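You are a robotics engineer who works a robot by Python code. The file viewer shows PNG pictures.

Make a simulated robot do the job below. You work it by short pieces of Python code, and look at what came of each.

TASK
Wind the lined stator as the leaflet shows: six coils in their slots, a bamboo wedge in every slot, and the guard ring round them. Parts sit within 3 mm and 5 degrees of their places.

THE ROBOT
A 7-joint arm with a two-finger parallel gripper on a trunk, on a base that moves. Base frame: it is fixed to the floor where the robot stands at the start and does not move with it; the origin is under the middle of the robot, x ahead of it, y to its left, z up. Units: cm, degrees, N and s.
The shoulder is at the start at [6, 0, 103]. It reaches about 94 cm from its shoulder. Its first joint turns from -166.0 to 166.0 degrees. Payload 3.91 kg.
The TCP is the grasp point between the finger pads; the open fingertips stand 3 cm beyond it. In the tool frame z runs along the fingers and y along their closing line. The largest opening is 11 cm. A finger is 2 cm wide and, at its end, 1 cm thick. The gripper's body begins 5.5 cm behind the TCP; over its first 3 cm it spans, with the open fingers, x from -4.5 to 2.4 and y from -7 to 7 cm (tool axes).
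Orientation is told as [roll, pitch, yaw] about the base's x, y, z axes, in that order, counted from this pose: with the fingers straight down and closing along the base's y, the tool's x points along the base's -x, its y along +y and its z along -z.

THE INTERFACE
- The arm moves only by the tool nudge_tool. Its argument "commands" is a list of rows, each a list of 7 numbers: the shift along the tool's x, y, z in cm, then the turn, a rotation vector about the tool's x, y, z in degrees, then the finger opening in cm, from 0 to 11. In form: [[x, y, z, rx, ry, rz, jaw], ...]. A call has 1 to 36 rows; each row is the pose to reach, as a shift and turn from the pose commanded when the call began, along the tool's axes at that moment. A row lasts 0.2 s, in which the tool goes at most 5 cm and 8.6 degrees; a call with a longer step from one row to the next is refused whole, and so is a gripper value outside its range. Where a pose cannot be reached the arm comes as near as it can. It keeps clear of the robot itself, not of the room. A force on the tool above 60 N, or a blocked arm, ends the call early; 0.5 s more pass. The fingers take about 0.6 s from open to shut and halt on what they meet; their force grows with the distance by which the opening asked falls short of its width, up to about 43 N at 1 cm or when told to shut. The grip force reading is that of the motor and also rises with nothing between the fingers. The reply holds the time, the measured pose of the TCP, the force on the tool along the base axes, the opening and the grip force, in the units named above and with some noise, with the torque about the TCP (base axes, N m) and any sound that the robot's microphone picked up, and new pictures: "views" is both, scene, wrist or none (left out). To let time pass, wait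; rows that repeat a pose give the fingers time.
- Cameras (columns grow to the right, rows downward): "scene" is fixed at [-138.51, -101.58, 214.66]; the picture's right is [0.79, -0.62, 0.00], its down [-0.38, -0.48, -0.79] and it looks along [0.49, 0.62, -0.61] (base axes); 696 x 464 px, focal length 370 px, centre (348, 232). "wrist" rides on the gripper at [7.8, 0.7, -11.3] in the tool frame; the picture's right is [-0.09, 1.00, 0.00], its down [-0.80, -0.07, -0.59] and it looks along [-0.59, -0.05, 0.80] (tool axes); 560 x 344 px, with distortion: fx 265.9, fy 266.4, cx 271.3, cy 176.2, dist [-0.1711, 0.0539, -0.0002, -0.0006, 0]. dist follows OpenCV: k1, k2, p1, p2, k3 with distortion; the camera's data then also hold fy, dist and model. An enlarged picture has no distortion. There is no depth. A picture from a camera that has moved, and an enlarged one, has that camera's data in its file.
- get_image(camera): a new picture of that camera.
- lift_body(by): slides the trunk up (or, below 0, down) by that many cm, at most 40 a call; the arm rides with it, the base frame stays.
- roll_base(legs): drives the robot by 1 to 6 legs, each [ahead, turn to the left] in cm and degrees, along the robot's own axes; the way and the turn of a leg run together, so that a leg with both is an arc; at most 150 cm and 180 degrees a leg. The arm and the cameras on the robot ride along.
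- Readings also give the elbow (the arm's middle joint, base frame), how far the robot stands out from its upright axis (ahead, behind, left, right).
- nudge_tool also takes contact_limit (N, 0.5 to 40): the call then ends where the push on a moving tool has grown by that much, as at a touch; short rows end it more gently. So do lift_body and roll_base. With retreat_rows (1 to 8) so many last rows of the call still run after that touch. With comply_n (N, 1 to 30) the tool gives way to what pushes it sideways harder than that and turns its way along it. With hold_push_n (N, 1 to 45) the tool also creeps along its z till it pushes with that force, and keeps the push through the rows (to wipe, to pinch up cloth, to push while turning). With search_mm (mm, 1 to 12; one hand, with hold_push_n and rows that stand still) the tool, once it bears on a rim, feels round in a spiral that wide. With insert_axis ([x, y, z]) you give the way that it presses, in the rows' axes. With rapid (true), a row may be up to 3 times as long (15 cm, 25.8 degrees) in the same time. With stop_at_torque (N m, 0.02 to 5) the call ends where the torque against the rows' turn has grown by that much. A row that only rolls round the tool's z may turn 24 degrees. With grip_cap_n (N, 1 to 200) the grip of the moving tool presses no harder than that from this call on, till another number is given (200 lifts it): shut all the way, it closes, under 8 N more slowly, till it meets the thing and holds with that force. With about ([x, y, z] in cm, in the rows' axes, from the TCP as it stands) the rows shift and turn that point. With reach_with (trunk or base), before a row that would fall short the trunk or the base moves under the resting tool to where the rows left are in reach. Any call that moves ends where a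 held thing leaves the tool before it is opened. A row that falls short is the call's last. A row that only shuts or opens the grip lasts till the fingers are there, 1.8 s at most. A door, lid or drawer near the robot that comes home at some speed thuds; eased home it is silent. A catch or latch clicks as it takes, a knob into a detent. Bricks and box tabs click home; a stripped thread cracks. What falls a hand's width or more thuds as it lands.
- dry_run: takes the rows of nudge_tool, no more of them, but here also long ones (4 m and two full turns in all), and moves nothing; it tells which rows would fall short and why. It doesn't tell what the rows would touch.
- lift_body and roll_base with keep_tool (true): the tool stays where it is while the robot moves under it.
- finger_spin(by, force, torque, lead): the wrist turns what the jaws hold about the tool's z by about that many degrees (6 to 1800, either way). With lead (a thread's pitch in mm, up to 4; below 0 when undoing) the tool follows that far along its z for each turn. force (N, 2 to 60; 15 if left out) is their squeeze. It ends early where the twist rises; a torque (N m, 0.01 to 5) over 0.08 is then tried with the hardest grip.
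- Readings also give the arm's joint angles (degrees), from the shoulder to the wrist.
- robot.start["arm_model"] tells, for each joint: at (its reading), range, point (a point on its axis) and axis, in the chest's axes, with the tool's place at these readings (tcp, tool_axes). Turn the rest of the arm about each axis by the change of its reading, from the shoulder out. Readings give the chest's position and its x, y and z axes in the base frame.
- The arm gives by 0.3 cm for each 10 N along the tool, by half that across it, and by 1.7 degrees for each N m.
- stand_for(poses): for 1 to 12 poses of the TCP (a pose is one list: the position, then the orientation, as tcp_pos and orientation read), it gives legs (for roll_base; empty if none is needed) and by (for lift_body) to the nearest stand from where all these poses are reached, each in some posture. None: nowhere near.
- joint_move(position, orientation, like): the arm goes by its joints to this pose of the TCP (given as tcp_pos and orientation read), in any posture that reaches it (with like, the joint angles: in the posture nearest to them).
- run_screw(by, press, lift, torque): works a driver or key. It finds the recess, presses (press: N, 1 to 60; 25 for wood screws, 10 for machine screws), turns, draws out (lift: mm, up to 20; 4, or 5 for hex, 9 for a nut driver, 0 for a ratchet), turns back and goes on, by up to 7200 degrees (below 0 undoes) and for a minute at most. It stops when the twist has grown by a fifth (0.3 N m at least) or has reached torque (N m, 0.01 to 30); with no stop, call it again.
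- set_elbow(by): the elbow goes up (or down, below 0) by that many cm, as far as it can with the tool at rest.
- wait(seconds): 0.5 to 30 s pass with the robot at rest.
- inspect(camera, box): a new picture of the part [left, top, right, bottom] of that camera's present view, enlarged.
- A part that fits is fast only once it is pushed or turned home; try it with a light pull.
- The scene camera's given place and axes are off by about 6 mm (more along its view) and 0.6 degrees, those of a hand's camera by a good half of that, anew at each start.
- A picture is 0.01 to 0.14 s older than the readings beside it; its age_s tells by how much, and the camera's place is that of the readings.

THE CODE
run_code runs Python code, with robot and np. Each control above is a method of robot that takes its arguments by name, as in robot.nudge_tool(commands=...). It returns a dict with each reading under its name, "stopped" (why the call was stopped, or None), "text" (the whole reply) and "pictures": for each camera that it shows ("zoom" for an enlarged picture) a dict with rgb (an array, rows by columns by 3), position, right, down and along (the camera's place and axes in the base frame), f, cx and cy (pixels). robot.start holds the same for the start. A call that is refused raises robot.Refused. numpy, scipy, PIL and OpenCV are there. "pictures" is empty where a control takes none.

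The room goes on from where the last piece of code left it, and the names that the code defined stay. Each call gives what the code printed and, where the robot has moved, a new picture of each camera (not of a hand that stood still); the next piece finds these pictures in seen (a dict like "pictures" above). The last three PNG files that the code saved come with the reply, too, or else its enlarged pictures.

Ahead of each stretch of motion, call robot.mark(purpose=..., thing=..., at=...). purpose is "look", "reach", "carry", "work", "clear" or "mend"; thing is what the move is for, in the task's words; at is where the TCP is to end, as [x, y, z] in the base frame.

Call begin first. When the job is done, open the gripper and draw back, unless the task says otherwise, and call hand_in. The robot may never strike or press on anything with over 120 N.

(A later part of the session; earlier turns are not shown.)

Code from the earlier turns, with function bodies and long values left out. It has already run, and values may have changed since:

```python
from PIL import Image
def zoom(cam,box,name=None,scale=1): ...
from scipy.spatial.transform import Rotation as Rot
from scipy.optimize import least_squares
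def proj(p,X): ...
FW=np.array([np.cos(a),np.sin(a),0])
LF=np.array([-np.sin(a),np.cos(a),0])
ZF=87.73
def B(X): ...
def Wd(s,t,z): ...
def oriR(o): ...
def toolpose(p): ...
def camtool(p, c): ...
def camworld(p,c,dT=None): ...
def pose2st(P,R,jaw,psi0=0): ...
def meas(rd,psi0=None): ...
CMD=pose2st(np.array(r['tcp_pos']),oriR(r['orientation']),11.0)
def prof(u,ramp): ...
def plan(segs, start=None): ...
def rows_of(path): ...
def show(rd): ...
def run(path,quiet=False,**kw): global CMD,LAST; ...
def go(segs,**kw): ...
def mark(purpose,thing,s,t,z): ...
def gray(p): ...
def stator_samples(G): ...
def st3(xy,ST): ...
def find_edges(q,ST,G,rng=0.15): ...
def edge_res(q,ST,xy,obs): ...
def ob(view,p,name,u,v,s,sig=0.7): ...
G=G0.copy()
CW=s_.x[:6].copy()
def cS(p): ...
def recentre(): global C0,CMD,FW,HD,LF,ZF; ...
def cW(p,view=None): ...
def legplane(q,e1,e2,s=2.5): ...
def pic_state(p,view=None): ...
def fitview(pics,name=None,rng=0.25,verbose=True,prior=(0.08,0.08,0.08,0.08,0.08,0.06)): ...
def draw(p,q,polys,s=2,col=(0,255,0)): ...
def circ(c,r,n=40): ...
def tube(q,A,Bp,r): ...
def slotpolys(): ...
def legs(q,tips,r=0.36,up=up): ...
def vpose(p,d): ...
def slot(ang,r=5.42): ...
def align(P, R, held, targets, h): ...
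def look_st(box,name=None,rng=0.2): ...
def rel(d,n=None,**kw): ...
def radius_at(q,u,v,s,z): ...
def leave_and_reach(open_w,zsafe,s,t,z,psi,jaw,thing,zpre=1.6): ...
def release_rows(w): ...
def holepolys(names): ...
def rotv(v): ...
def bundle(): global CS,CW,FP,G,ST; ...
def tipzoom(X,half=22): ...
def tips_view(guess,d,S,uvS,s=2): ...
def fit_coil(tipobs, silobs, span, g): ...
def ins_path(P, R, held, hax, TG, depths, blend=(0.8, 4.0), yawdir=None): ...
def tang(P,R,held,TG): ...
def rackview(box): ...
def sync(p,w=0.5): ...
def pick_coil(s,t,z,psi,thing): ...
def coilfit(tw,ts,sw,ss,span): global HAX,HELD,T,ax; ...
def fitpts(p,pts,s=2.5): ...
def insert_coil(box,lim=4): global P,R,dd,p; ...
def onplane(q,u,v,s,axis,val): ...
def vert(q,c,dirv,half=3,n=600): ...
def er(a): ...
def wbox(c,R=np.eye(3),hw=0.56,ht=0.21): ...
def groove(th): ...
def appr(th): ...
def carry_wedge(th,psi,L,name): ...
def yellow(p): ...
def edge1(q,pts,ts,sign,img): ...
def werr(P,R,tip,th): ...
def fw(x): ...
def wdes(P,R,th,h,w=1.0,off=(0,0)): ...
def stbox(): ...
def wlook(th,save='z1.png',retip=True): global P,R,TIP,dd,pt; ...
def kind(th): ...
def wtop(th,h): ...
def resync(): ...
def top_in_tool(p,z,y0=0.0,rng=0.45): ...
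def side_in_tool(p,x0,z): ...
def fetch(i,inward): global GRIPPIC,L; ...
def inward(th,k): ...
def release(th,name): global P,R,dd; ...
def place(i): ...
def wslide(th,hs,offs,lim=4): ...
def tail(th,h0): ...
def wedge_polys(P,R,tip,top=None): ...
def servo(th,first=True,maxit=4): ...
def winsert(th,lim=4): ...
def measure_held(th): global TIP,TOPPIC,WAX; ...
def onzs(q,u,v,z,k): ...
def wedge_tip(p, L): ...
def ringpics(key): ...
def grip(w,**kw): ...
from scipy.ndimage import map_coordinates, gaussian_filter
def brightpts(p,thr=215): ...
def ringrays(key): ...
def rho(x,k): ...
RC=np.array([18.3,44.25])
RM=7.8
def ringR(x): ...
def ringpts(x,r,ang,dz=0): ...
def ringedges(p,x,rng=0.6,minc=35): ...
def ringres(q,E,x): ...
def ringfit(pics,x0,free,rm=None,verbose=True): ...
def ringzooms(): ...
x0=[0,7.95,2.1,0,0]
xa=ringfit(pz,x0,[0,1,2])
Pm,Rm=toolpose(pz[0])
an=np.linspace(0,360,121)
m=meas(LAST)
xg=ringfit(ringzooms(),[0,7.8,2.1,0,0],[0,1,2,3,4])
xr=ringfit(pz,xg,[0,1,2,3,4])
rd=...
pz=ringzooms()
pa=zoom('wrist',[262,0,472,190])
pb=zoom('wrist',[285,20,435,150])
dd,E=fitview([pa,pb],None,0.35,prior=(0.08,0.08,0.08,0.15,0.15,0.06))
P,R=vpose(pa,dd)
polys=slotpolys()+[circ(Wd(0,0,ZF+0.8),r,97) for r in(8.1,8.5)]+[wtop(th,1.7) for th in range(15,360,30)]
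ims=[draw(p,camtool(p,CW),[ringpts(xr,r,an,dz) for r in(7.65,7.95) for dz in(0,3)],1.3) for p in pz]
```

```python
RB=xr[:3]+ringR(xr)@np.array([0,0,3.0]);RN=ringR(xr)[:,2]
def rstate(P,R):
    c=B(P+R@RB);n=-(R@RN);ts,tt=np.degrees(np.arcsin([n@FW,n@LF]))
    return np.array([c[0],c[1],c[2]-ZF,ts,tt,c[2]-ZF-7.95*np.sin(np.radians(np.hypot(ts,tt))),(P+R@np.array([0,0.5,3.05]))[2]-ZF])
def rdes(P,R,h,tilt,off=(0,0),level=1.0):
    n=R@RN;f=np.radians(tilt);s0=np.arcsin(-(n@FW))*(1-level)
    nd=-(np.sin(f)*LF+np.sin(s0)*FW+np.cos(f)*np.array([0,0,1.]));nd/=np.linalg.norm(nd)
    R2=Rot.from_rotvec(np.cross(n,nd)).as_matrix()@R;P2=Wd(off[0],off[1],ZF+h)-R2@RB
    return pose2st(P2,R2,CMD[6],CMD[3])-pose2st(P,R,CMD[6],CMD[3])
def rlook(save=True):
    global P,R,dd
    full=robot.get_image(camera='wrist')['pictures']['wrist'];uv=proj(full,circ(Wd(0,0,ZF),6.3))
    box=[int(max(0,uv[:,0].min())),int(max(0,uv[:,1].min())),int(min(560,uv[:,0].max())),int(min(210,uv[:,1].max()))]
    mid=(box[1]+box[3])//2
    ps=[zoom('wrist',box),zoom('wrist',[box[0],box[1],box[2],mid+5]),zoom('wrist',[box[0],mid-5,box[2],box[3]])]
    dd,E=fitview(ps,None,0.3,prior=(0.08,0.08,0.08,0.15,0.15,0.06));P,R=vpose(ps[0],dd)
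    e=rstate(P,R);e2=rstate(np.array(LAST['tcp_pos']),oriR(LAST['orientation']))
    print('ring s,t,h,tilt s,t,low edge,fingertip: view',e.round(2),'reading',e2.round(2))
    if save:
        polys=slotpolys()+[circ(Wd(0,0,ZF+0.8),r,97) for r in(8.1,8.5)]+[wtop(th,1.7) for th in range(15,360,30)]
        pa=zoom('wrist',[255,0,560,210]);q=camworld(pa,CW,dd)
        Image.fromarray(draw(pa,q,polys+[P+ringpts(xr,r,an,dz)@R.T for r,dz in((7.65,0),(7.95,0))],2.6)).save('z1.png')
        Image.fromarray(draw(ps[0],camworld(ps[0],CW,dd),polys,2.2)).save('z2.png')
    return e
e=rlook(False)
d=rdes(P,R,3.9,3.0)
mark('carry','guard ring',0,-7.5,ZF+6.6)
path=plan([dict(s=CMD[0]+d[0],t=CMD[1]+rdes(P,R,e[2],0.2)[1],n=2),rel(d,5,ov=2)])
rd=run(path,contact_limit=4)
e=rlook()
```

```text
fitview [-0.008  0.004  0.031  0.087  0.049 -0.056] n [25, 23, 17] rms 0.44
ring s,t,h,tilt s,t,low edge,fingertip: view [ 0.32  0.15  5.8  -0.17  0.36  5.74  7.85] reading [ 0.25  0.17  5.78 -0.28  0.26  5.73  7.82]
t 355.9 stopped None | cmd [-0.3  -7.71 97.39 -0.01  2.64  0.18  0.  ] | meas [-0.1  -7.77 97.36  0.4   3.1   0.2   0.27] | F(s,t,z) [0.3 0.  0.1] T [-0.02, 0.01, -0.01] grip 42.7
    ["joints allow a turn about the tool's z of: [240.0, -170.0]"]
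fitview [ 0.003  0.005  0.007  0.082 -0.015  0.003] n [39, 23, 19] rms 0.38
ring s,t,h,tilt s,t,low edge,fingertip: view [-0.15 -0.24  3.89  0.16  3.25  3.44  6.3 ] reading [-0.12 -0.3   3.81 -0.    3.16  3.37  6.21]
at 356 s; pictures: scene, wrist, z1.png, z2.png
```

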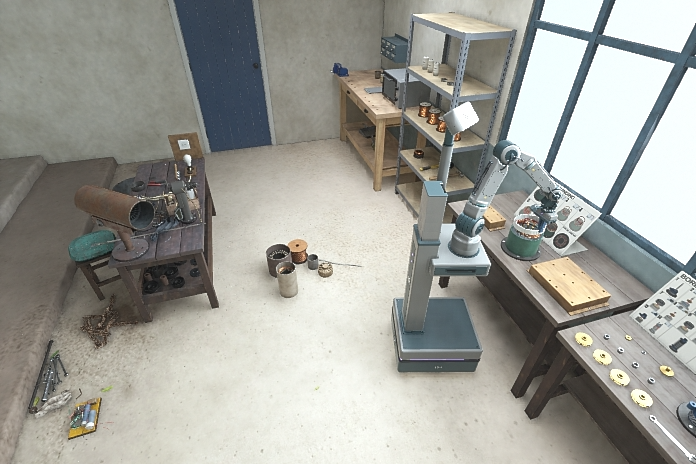

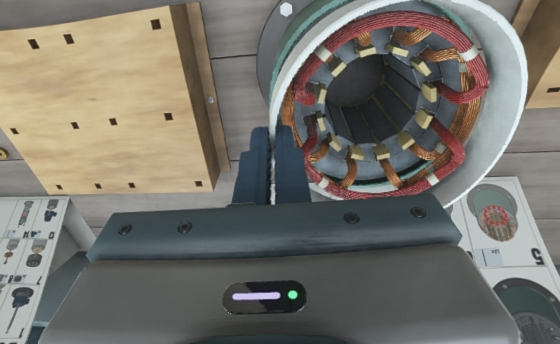

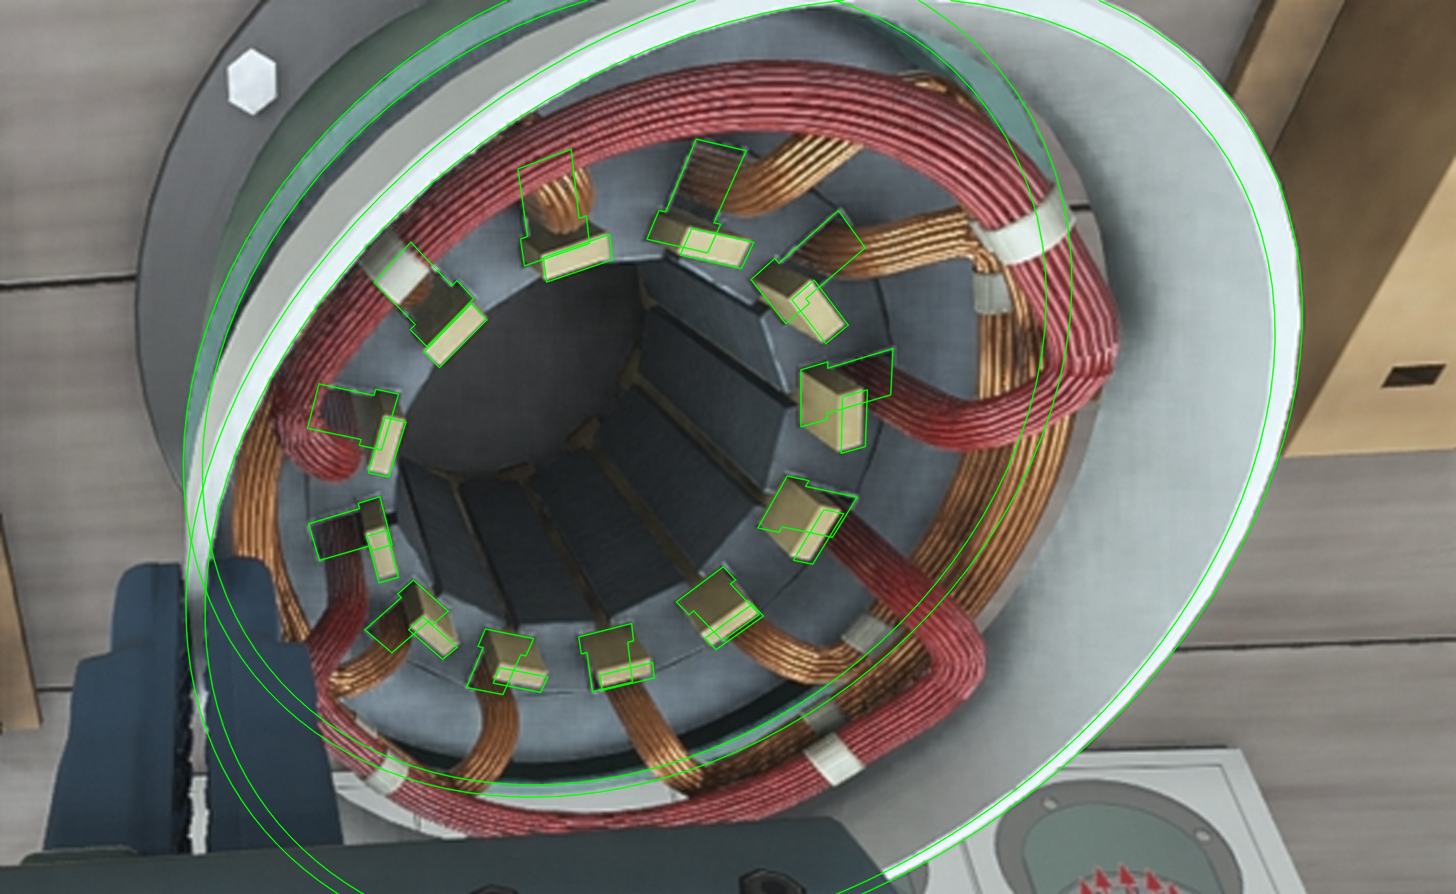

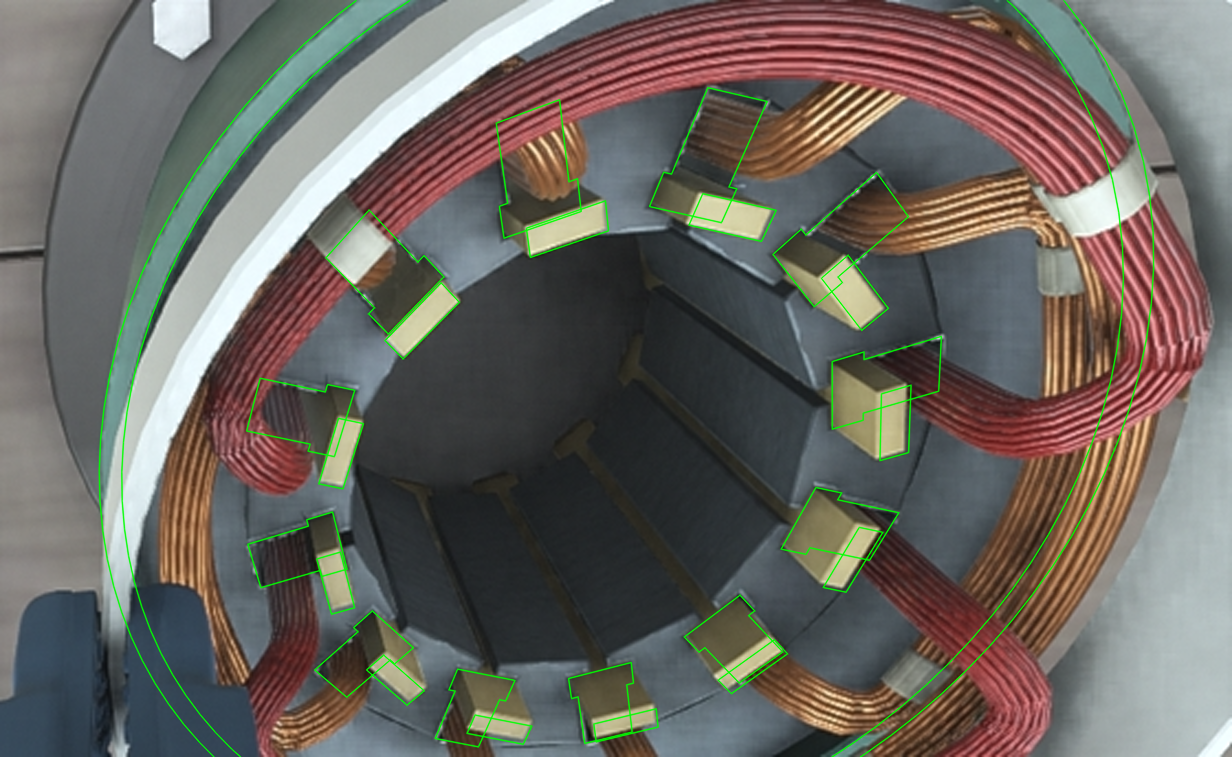

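```python
off=(e[0]*0.2,e[1]*0.15)
hs=[3.75,3.45,3.0,2.5,2.1,1.9,1.85];tl=[3.3,3.5,4.0,4.6,5.1,5.3,5.4];ws=[0.6,1,1,1,1,1,1]
path=np.array([CMD+rdes(P,R,h,t_,np.array(off)*w+e[:2]*(1-w),level=0) for h,t_,w in zip(hs,tl,ws)])
rd=run(path,contact_limit=4)
e=rlook()
```

```text
t 357.6 stopped None | cmd [-0.18 -7.3  95.63 -0.01  4.79  0.2   0.  ] | meas [-0.04 -7.26 95.71  0.41  4.8   0.3   0.27] | F(s,t,z) [ 1.1  0.4 -0.7] T [-0.01, 0.03, 0.02] grip 43.0
    ["joints allow a turn about the tool's z of: [240.0, -170.0]"]
fitview [-0.008 -0.01   0.014  0.125 -0.03  -0.019] n [28, 16, 29] rms 0.36
ring s,t,h,tilt s,t,low edge,fingertip: view [-0.01  0.06  1.96  0.15  4.85  1.29  4.57] reading [-0.07  0.04  1.94  0.08  4.86  1.27  4.55]
at 358 s; pictures: scene, wrist, z1.png, z2.png
```

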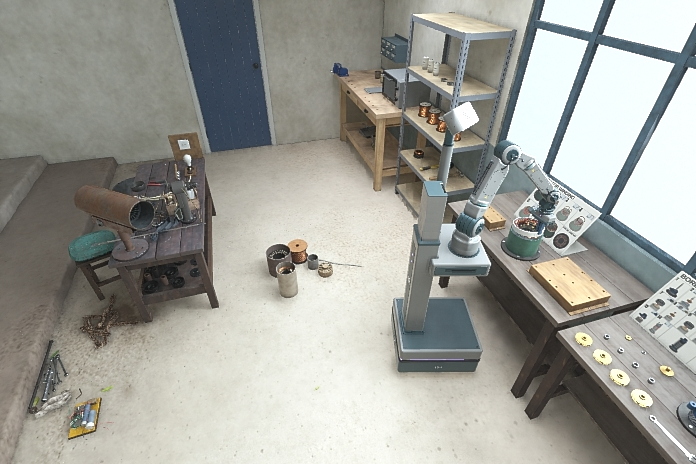

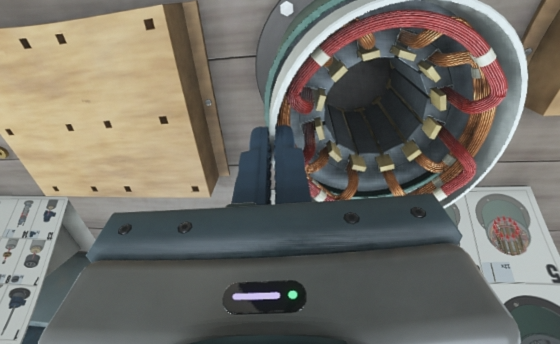

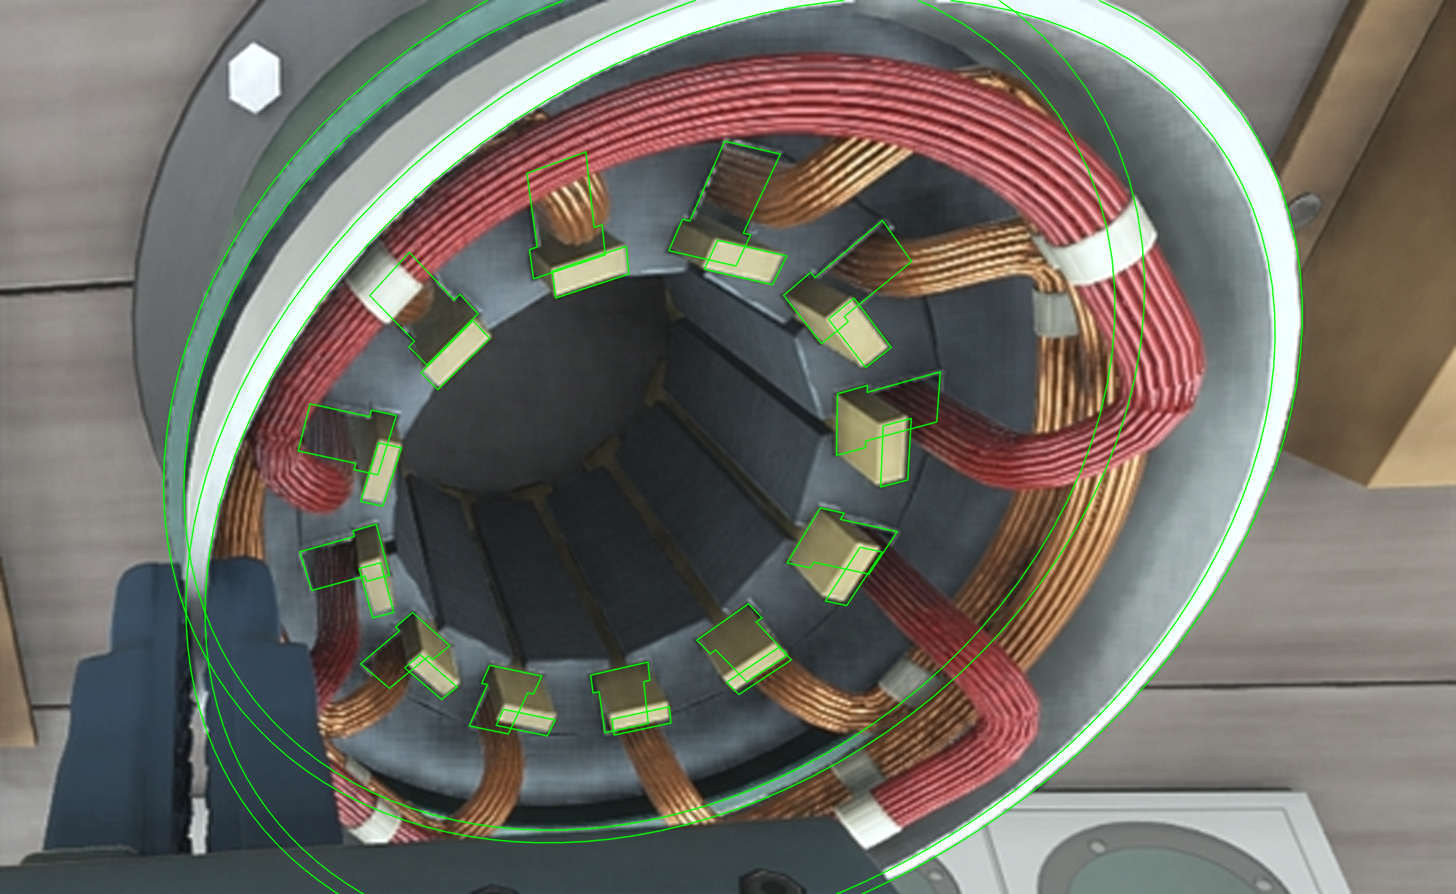

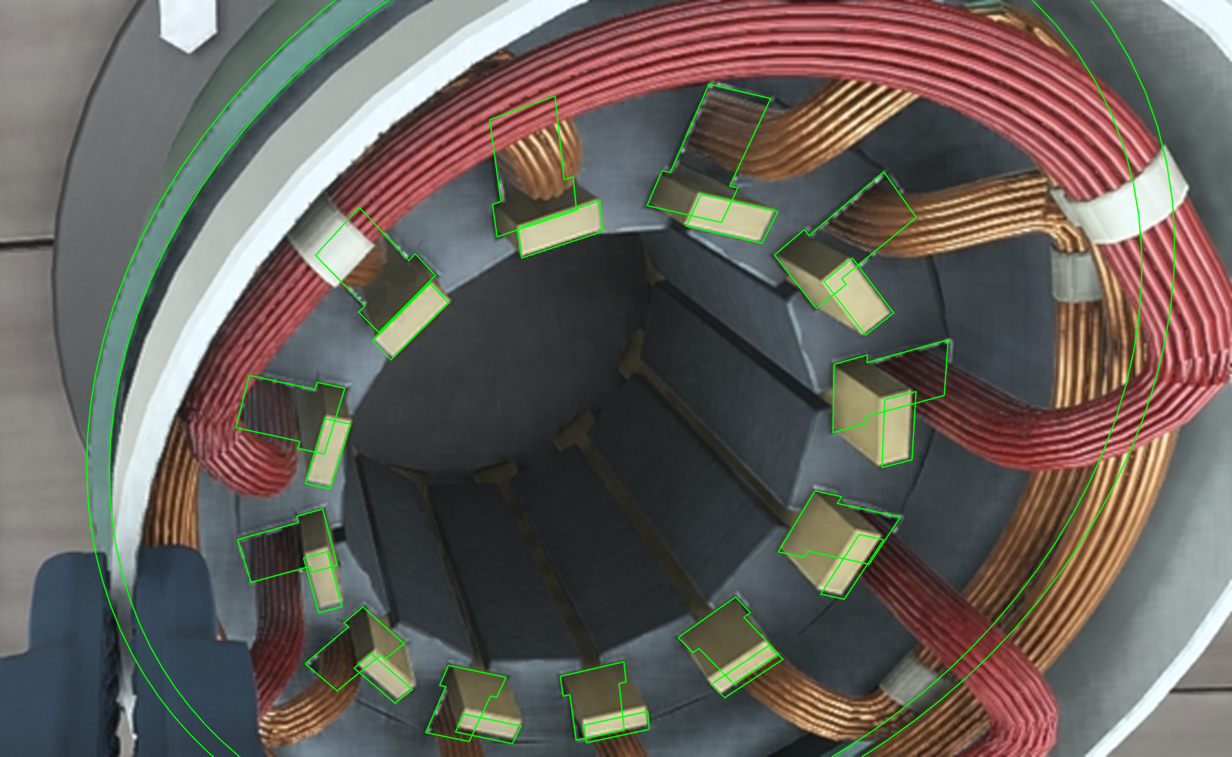

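```python
hs=[1.7,1.42,1.18,1.0,0.9,0.86];tl=[4.95,5.1,5.25,5.35,5.4,5.4]
path=np.array([CMD+rdes(P,R,h,t_,(e[0],0.01),level=0) for h,t_ in zip(hs,tl)])
rd=run(path,contact_limit=3)
e=rlook()
S_r=zoom('scene',[504,208,561,246],'z3.png',2)
```

```text
t 359.5 stopped stopped in row 6: the force on the tool changed by as much as was asked; the commanded pose now lies on the row's line, as far along as the tool got | cmd [-0.06 -7.34 94.69  0.32  5.2   0.4   0.  ] | meas [-0.06 -7.34 94.69  0.32  5.2   0.4   0.27] | F(s,t,z) [ 1.2 -0.6  0. ] T [-0.04, 0.01, 0.0] grip 42.8
    ["joints allow a turn about the tool's z of: [240.0, -180.0]", "stopped in row 6: the force on the tool changed by as much as was asked; the commanded pose now lies on the row's line, as far along as the tool got"]
fitview [-0.017  0.006  0.033  0.155 -0.046 -0.039] n [27, 14, 25] rms 0.36
ring s,t,h,tilt s,t,low edge,fingertip: view [-0.07  0.02  0.95  0.23  5.27  0.22  3.61] reading [-0.09 -0.08  0.87  0.19  5.27  0.14  3.53]
at 359 s; pictures: scene, wrist, z1.png, z2.png, z3.png
```

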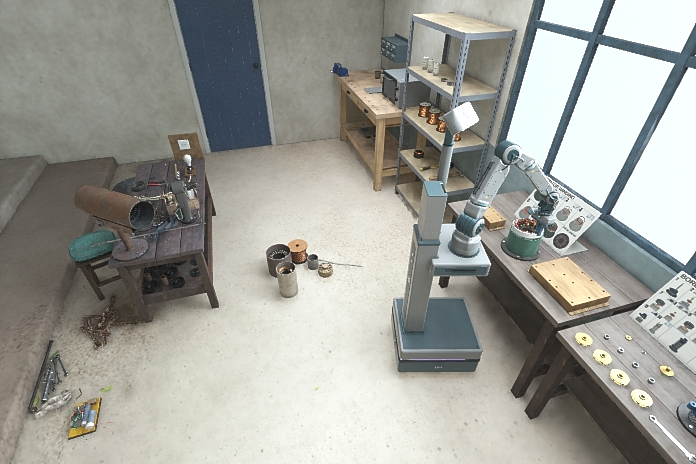

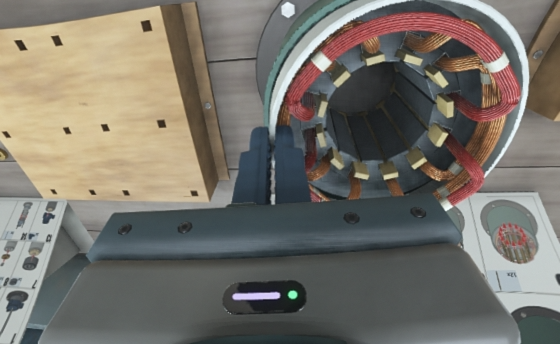

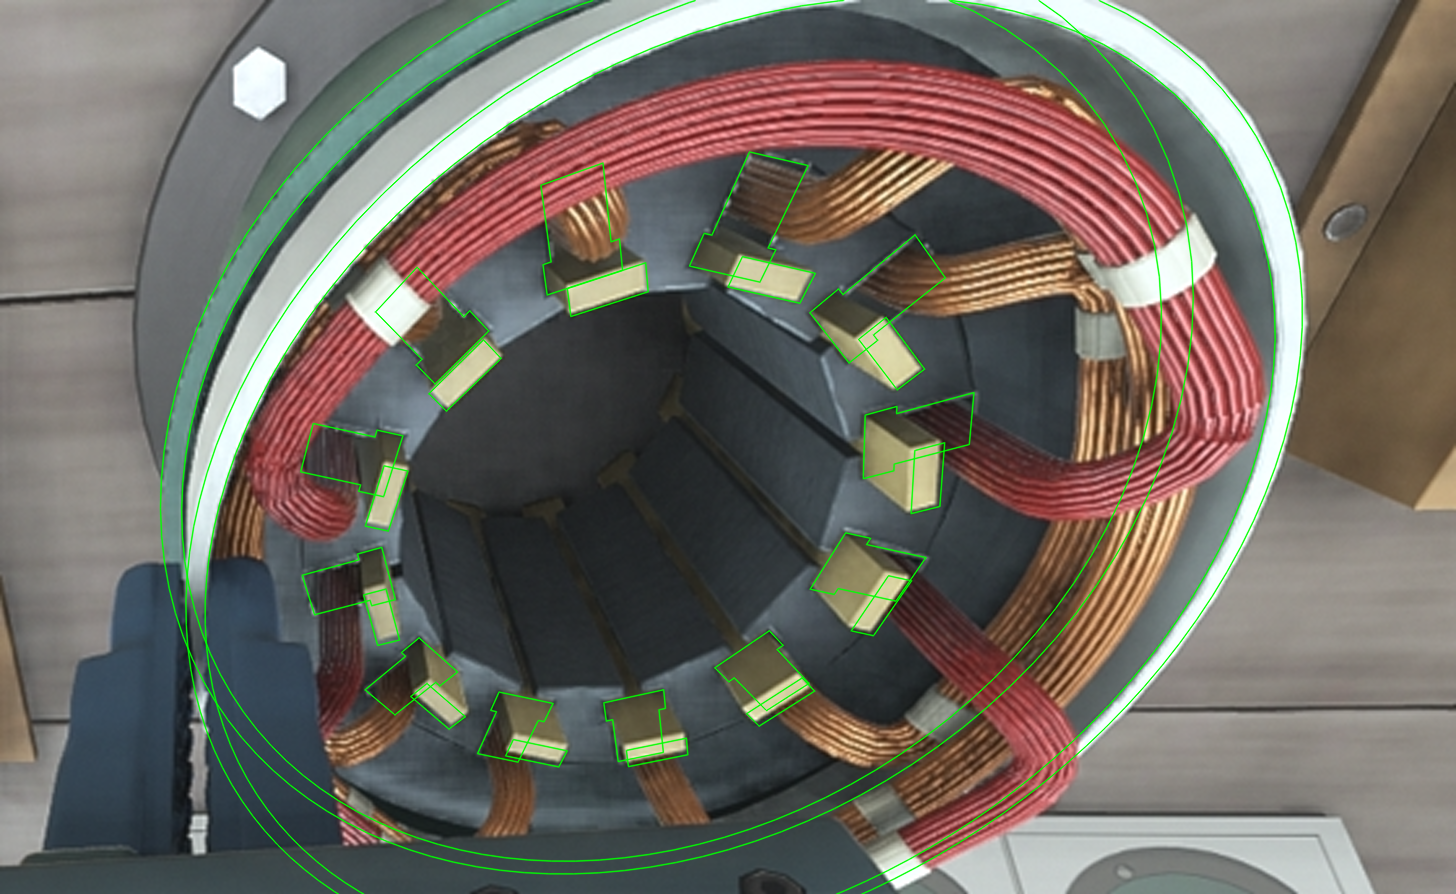

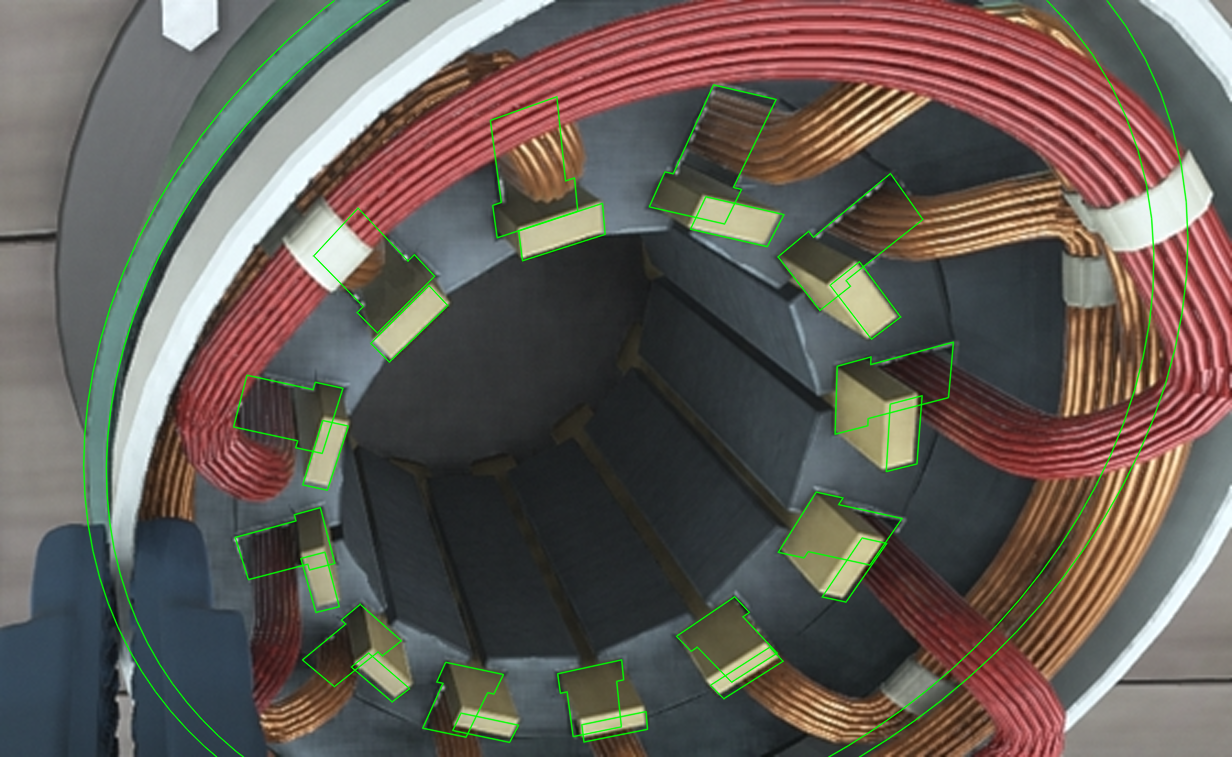

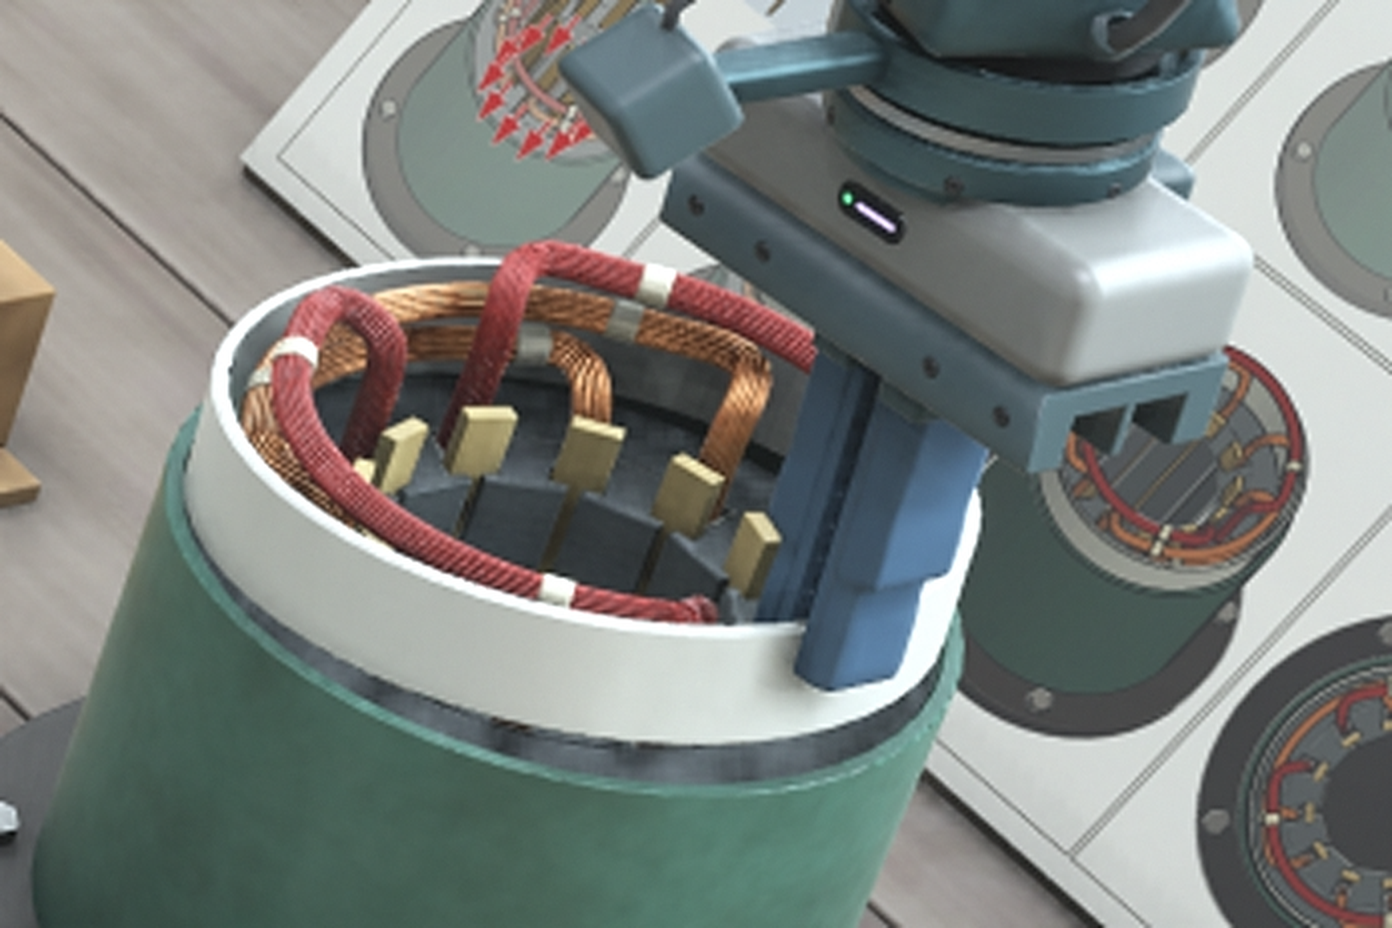

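```python
mark('clear','guard ring',CMD[0],CMD[1],CMD[2])
rd=run(np.array([np.r_[CMD[:6],0.95]]*2))
e=rlook(False)
pa=zoom('wrist',[255,0,560,210]);q=camworld(pa,CW,dd)
polys=[circ(Wd(0,0,ZF+0.8),r,97) for r in(8.5,)]+[circ(Wd(0,0,ZF+3),r,97) for r in(7.65,7.95)]
Image.fromarray(draw(pa,q,polys,2.6)).save('z1.png')
S_r=zoom('scene',[504,208,561,246],'z3.png',2)
```

```text
t 360.2 stopped None | cmd [-0.06 -7.34 94.69  0.32  5.2   0.4   0.95] | meas [-0.02 -7.17 94.91  0.53  5.7   0.6   0.94] | F(s,t,z) [ 1.2 -1.  -0.4] T [-0.02, 0.01, -0.02] grip 0.0
    ['mean force: [0.21, -0.2, 0.07]', "joints allow a turn about the tool's z of: [240.0, -180.0]"]
fitview [-0.017  0.011 -0.001  0.073 -0.018 -0.076] n [18, 11, 21] rms 0.26
ring s,t,h,tilt s,t,low edge,fingertip: view [-0.06  0.09  0.89  0.37  5.83  0.08  3.62] reading [-0.09  0.04  1.03  0.37  5.77  0.22  3.75]
at 360 s; pictures: scene, wrist, z1.png, z3.png
```

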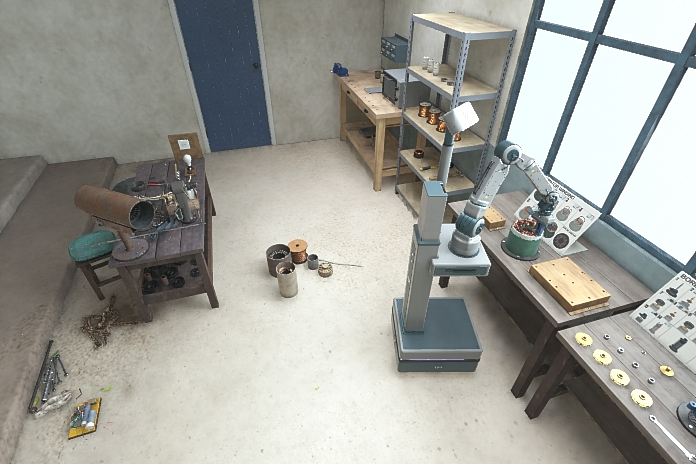

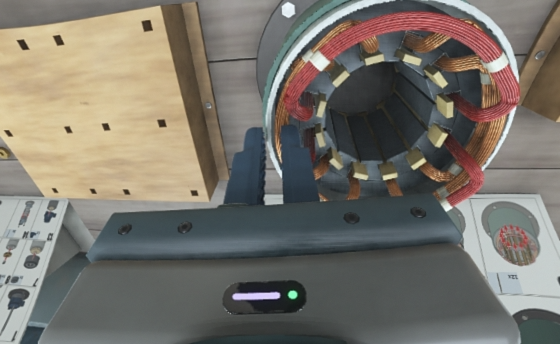

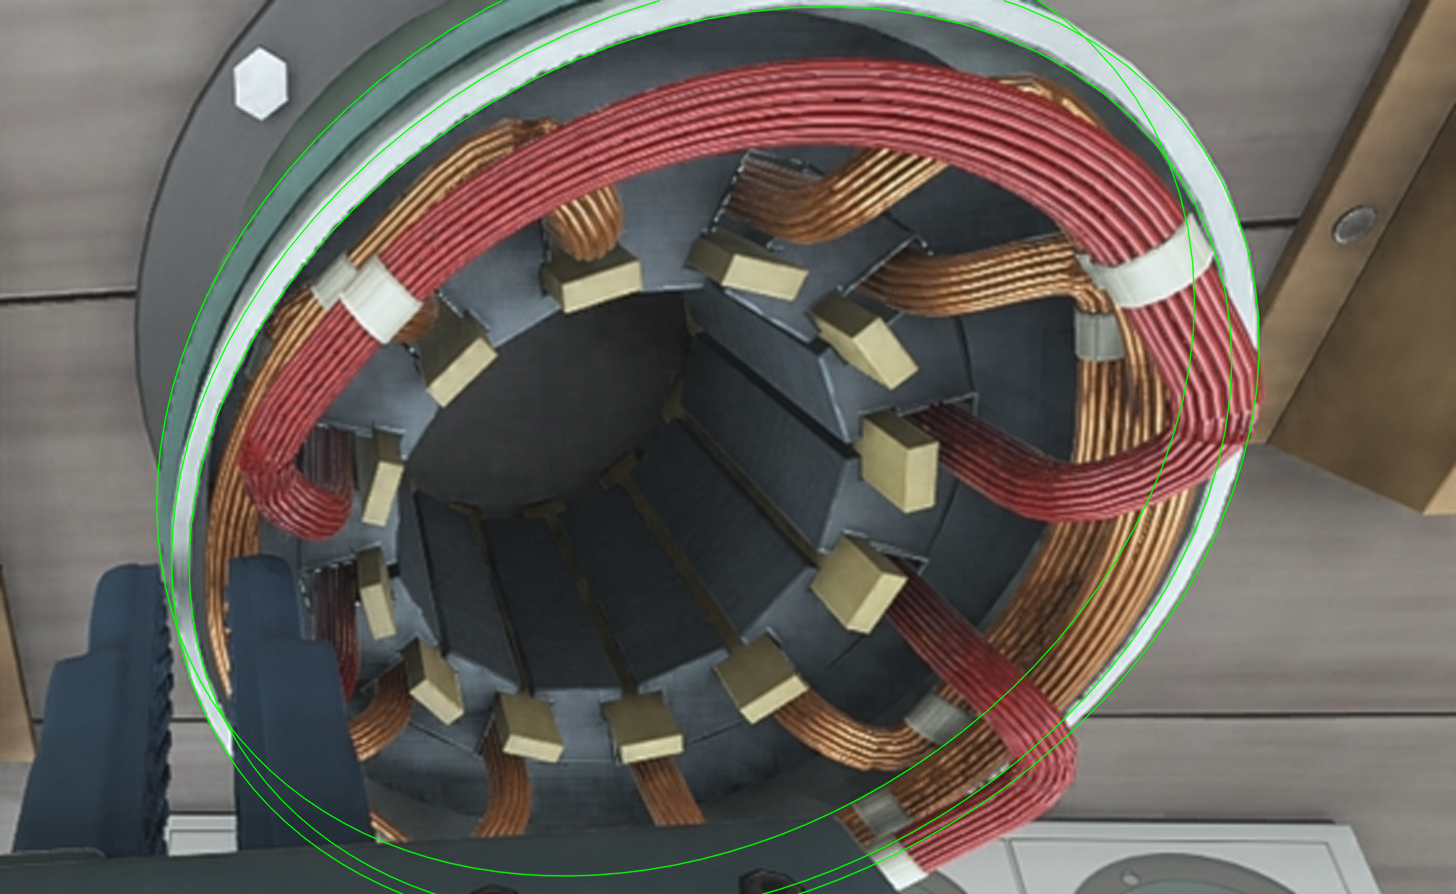

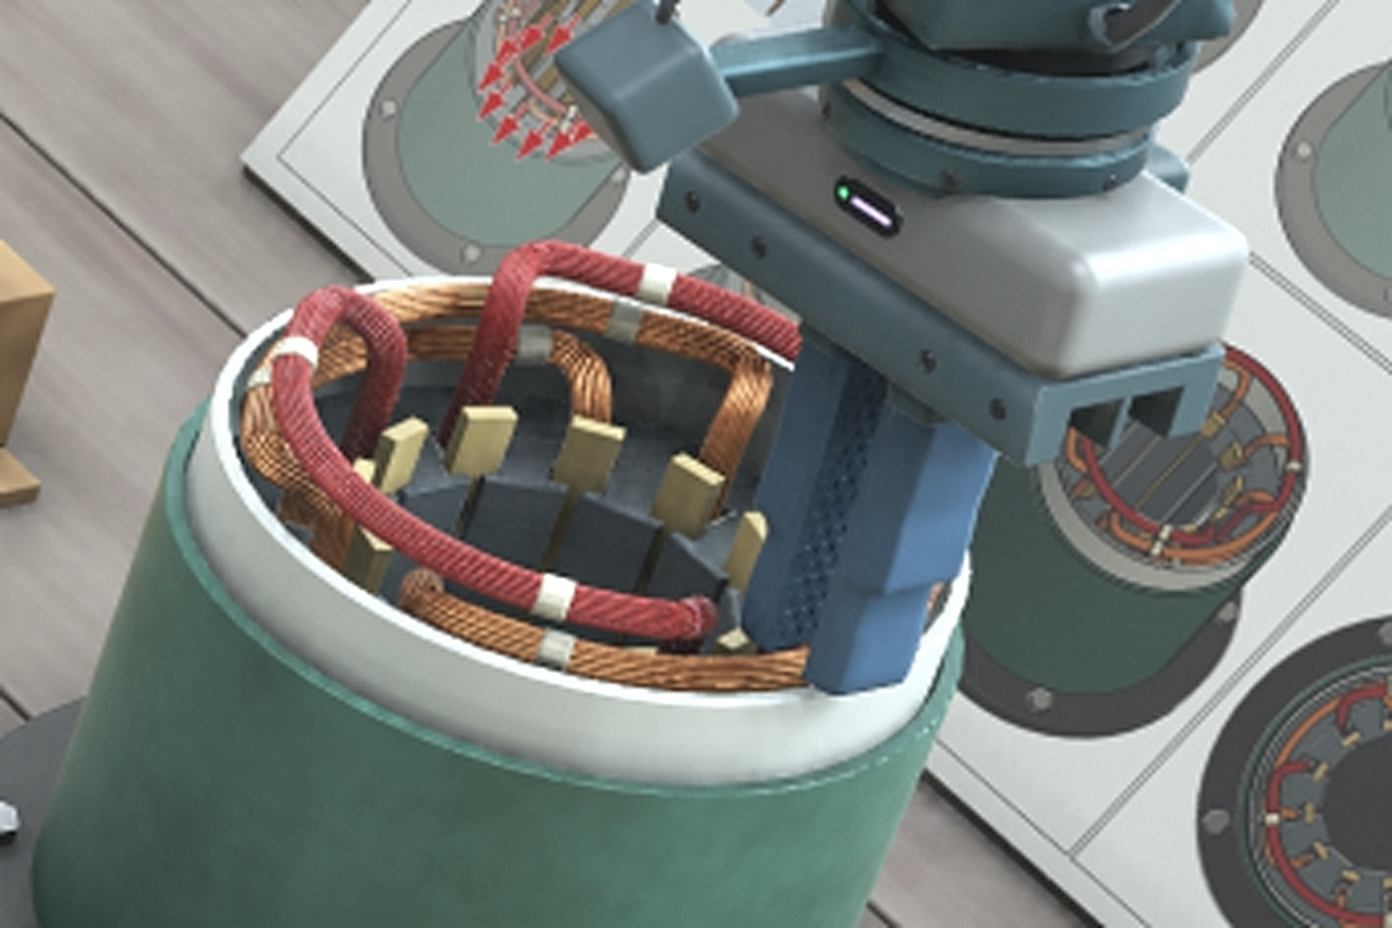

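```python
m=meas(LAST);CMD[:3]=m[:3]
mark('clear','guard ring',-5,-3,112)
path=plan([dict(z=112,n=9),dict(s=-5,t=-3,psi=0,a=0,b=0,jaw=9,n=7,ov=6)])
print(path.round(1))
assert (np.abs(path[path[:,2]<97,:2]-CMD[:2])<0.1).all()
rd=run(path)
full=robot.get_image(camera='wrist')['pictures']['wrist'];uv=proj(full,np.vstack([circ(Wd(0,0,ZF),8.8),circ(Wd(0,0,ZF+4.7),7.5)]))
box=[int(max(0,uv[:,0].min())),int(max(0,uv[:,1].min())),int(min(560,uv[:,0].max())),int(min(344,uv[:,1].max()))];print(box)
PF=zoom('wrist',box,'z1.png',2.6)
dd,E=fitview([PF],None,0.3,prior=(0.08,0.08,0.08,0.15,0.15,0.06))
polys=[circ(Wd(0,0,ZF+0.8),8.5,97)]+[circ(Wd(0,0,ZF+3),r,97) for r in(7.65,7.95)]+[wtop(th,1.7) for th in range(15,360,30)]
Image.fromarray(draw(PF,camworld(PF,CW,dd),polys,2.6)).save('z2.png')
SF=zoom('scene',[470,170,620,290],'z3.png',2)
```

```text
[[ -0.   -7.2  95.2   0.3   5.2   0.4   1. ]
 [ -0.   -7.2  96.6   0.3   5.2   0.4   1. ]
 [ -0.   -7.2  99.2   0.3   5.2   0.4   1. ]
 [ -0.1  -7.1 102.    0.3   5.1   0.4   1.1]
 [ -0.8  -6.6 104.9   0.3   4.4   0.3   2.1]
 [ -1.9  -5.6 107.7   0.2   3.2   0.3   4. ]
 [ -3.1  -4.6 110.3   0.1   1.9   0.2   6. ]
 [ -4.3  -3.6 111.8   0.    0.8   0.1   7.8]
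 [ -4.9  -3.1 112.    0.    0.1   0.    8.8]
 [ -5.   -3.  112.    0.    0.    0.    9. ]]
t 363.0 stopped None | cmd [ -5.  -3. 112.   0.   0.   0.   9.] | meas [ -5.05  -2.8  111.98  -0.1    0.5   -0.3    9.03] | F(s,t,z) [ 0.4 -0.1  1.1] T [-0.05, 0.0, 0.02] grip 0.0
    ["joints allow a turn about the tool's z of: [170.0, -240.0]"]
[233, 27, 362, 161]
fitview [ 0.016 -0.004  0.008  0.088  0.125 -0.02 ] n [32] rms 0.19
at 363 s; pictures: scene, wrist, z1.png, z2.png, z3.png
```

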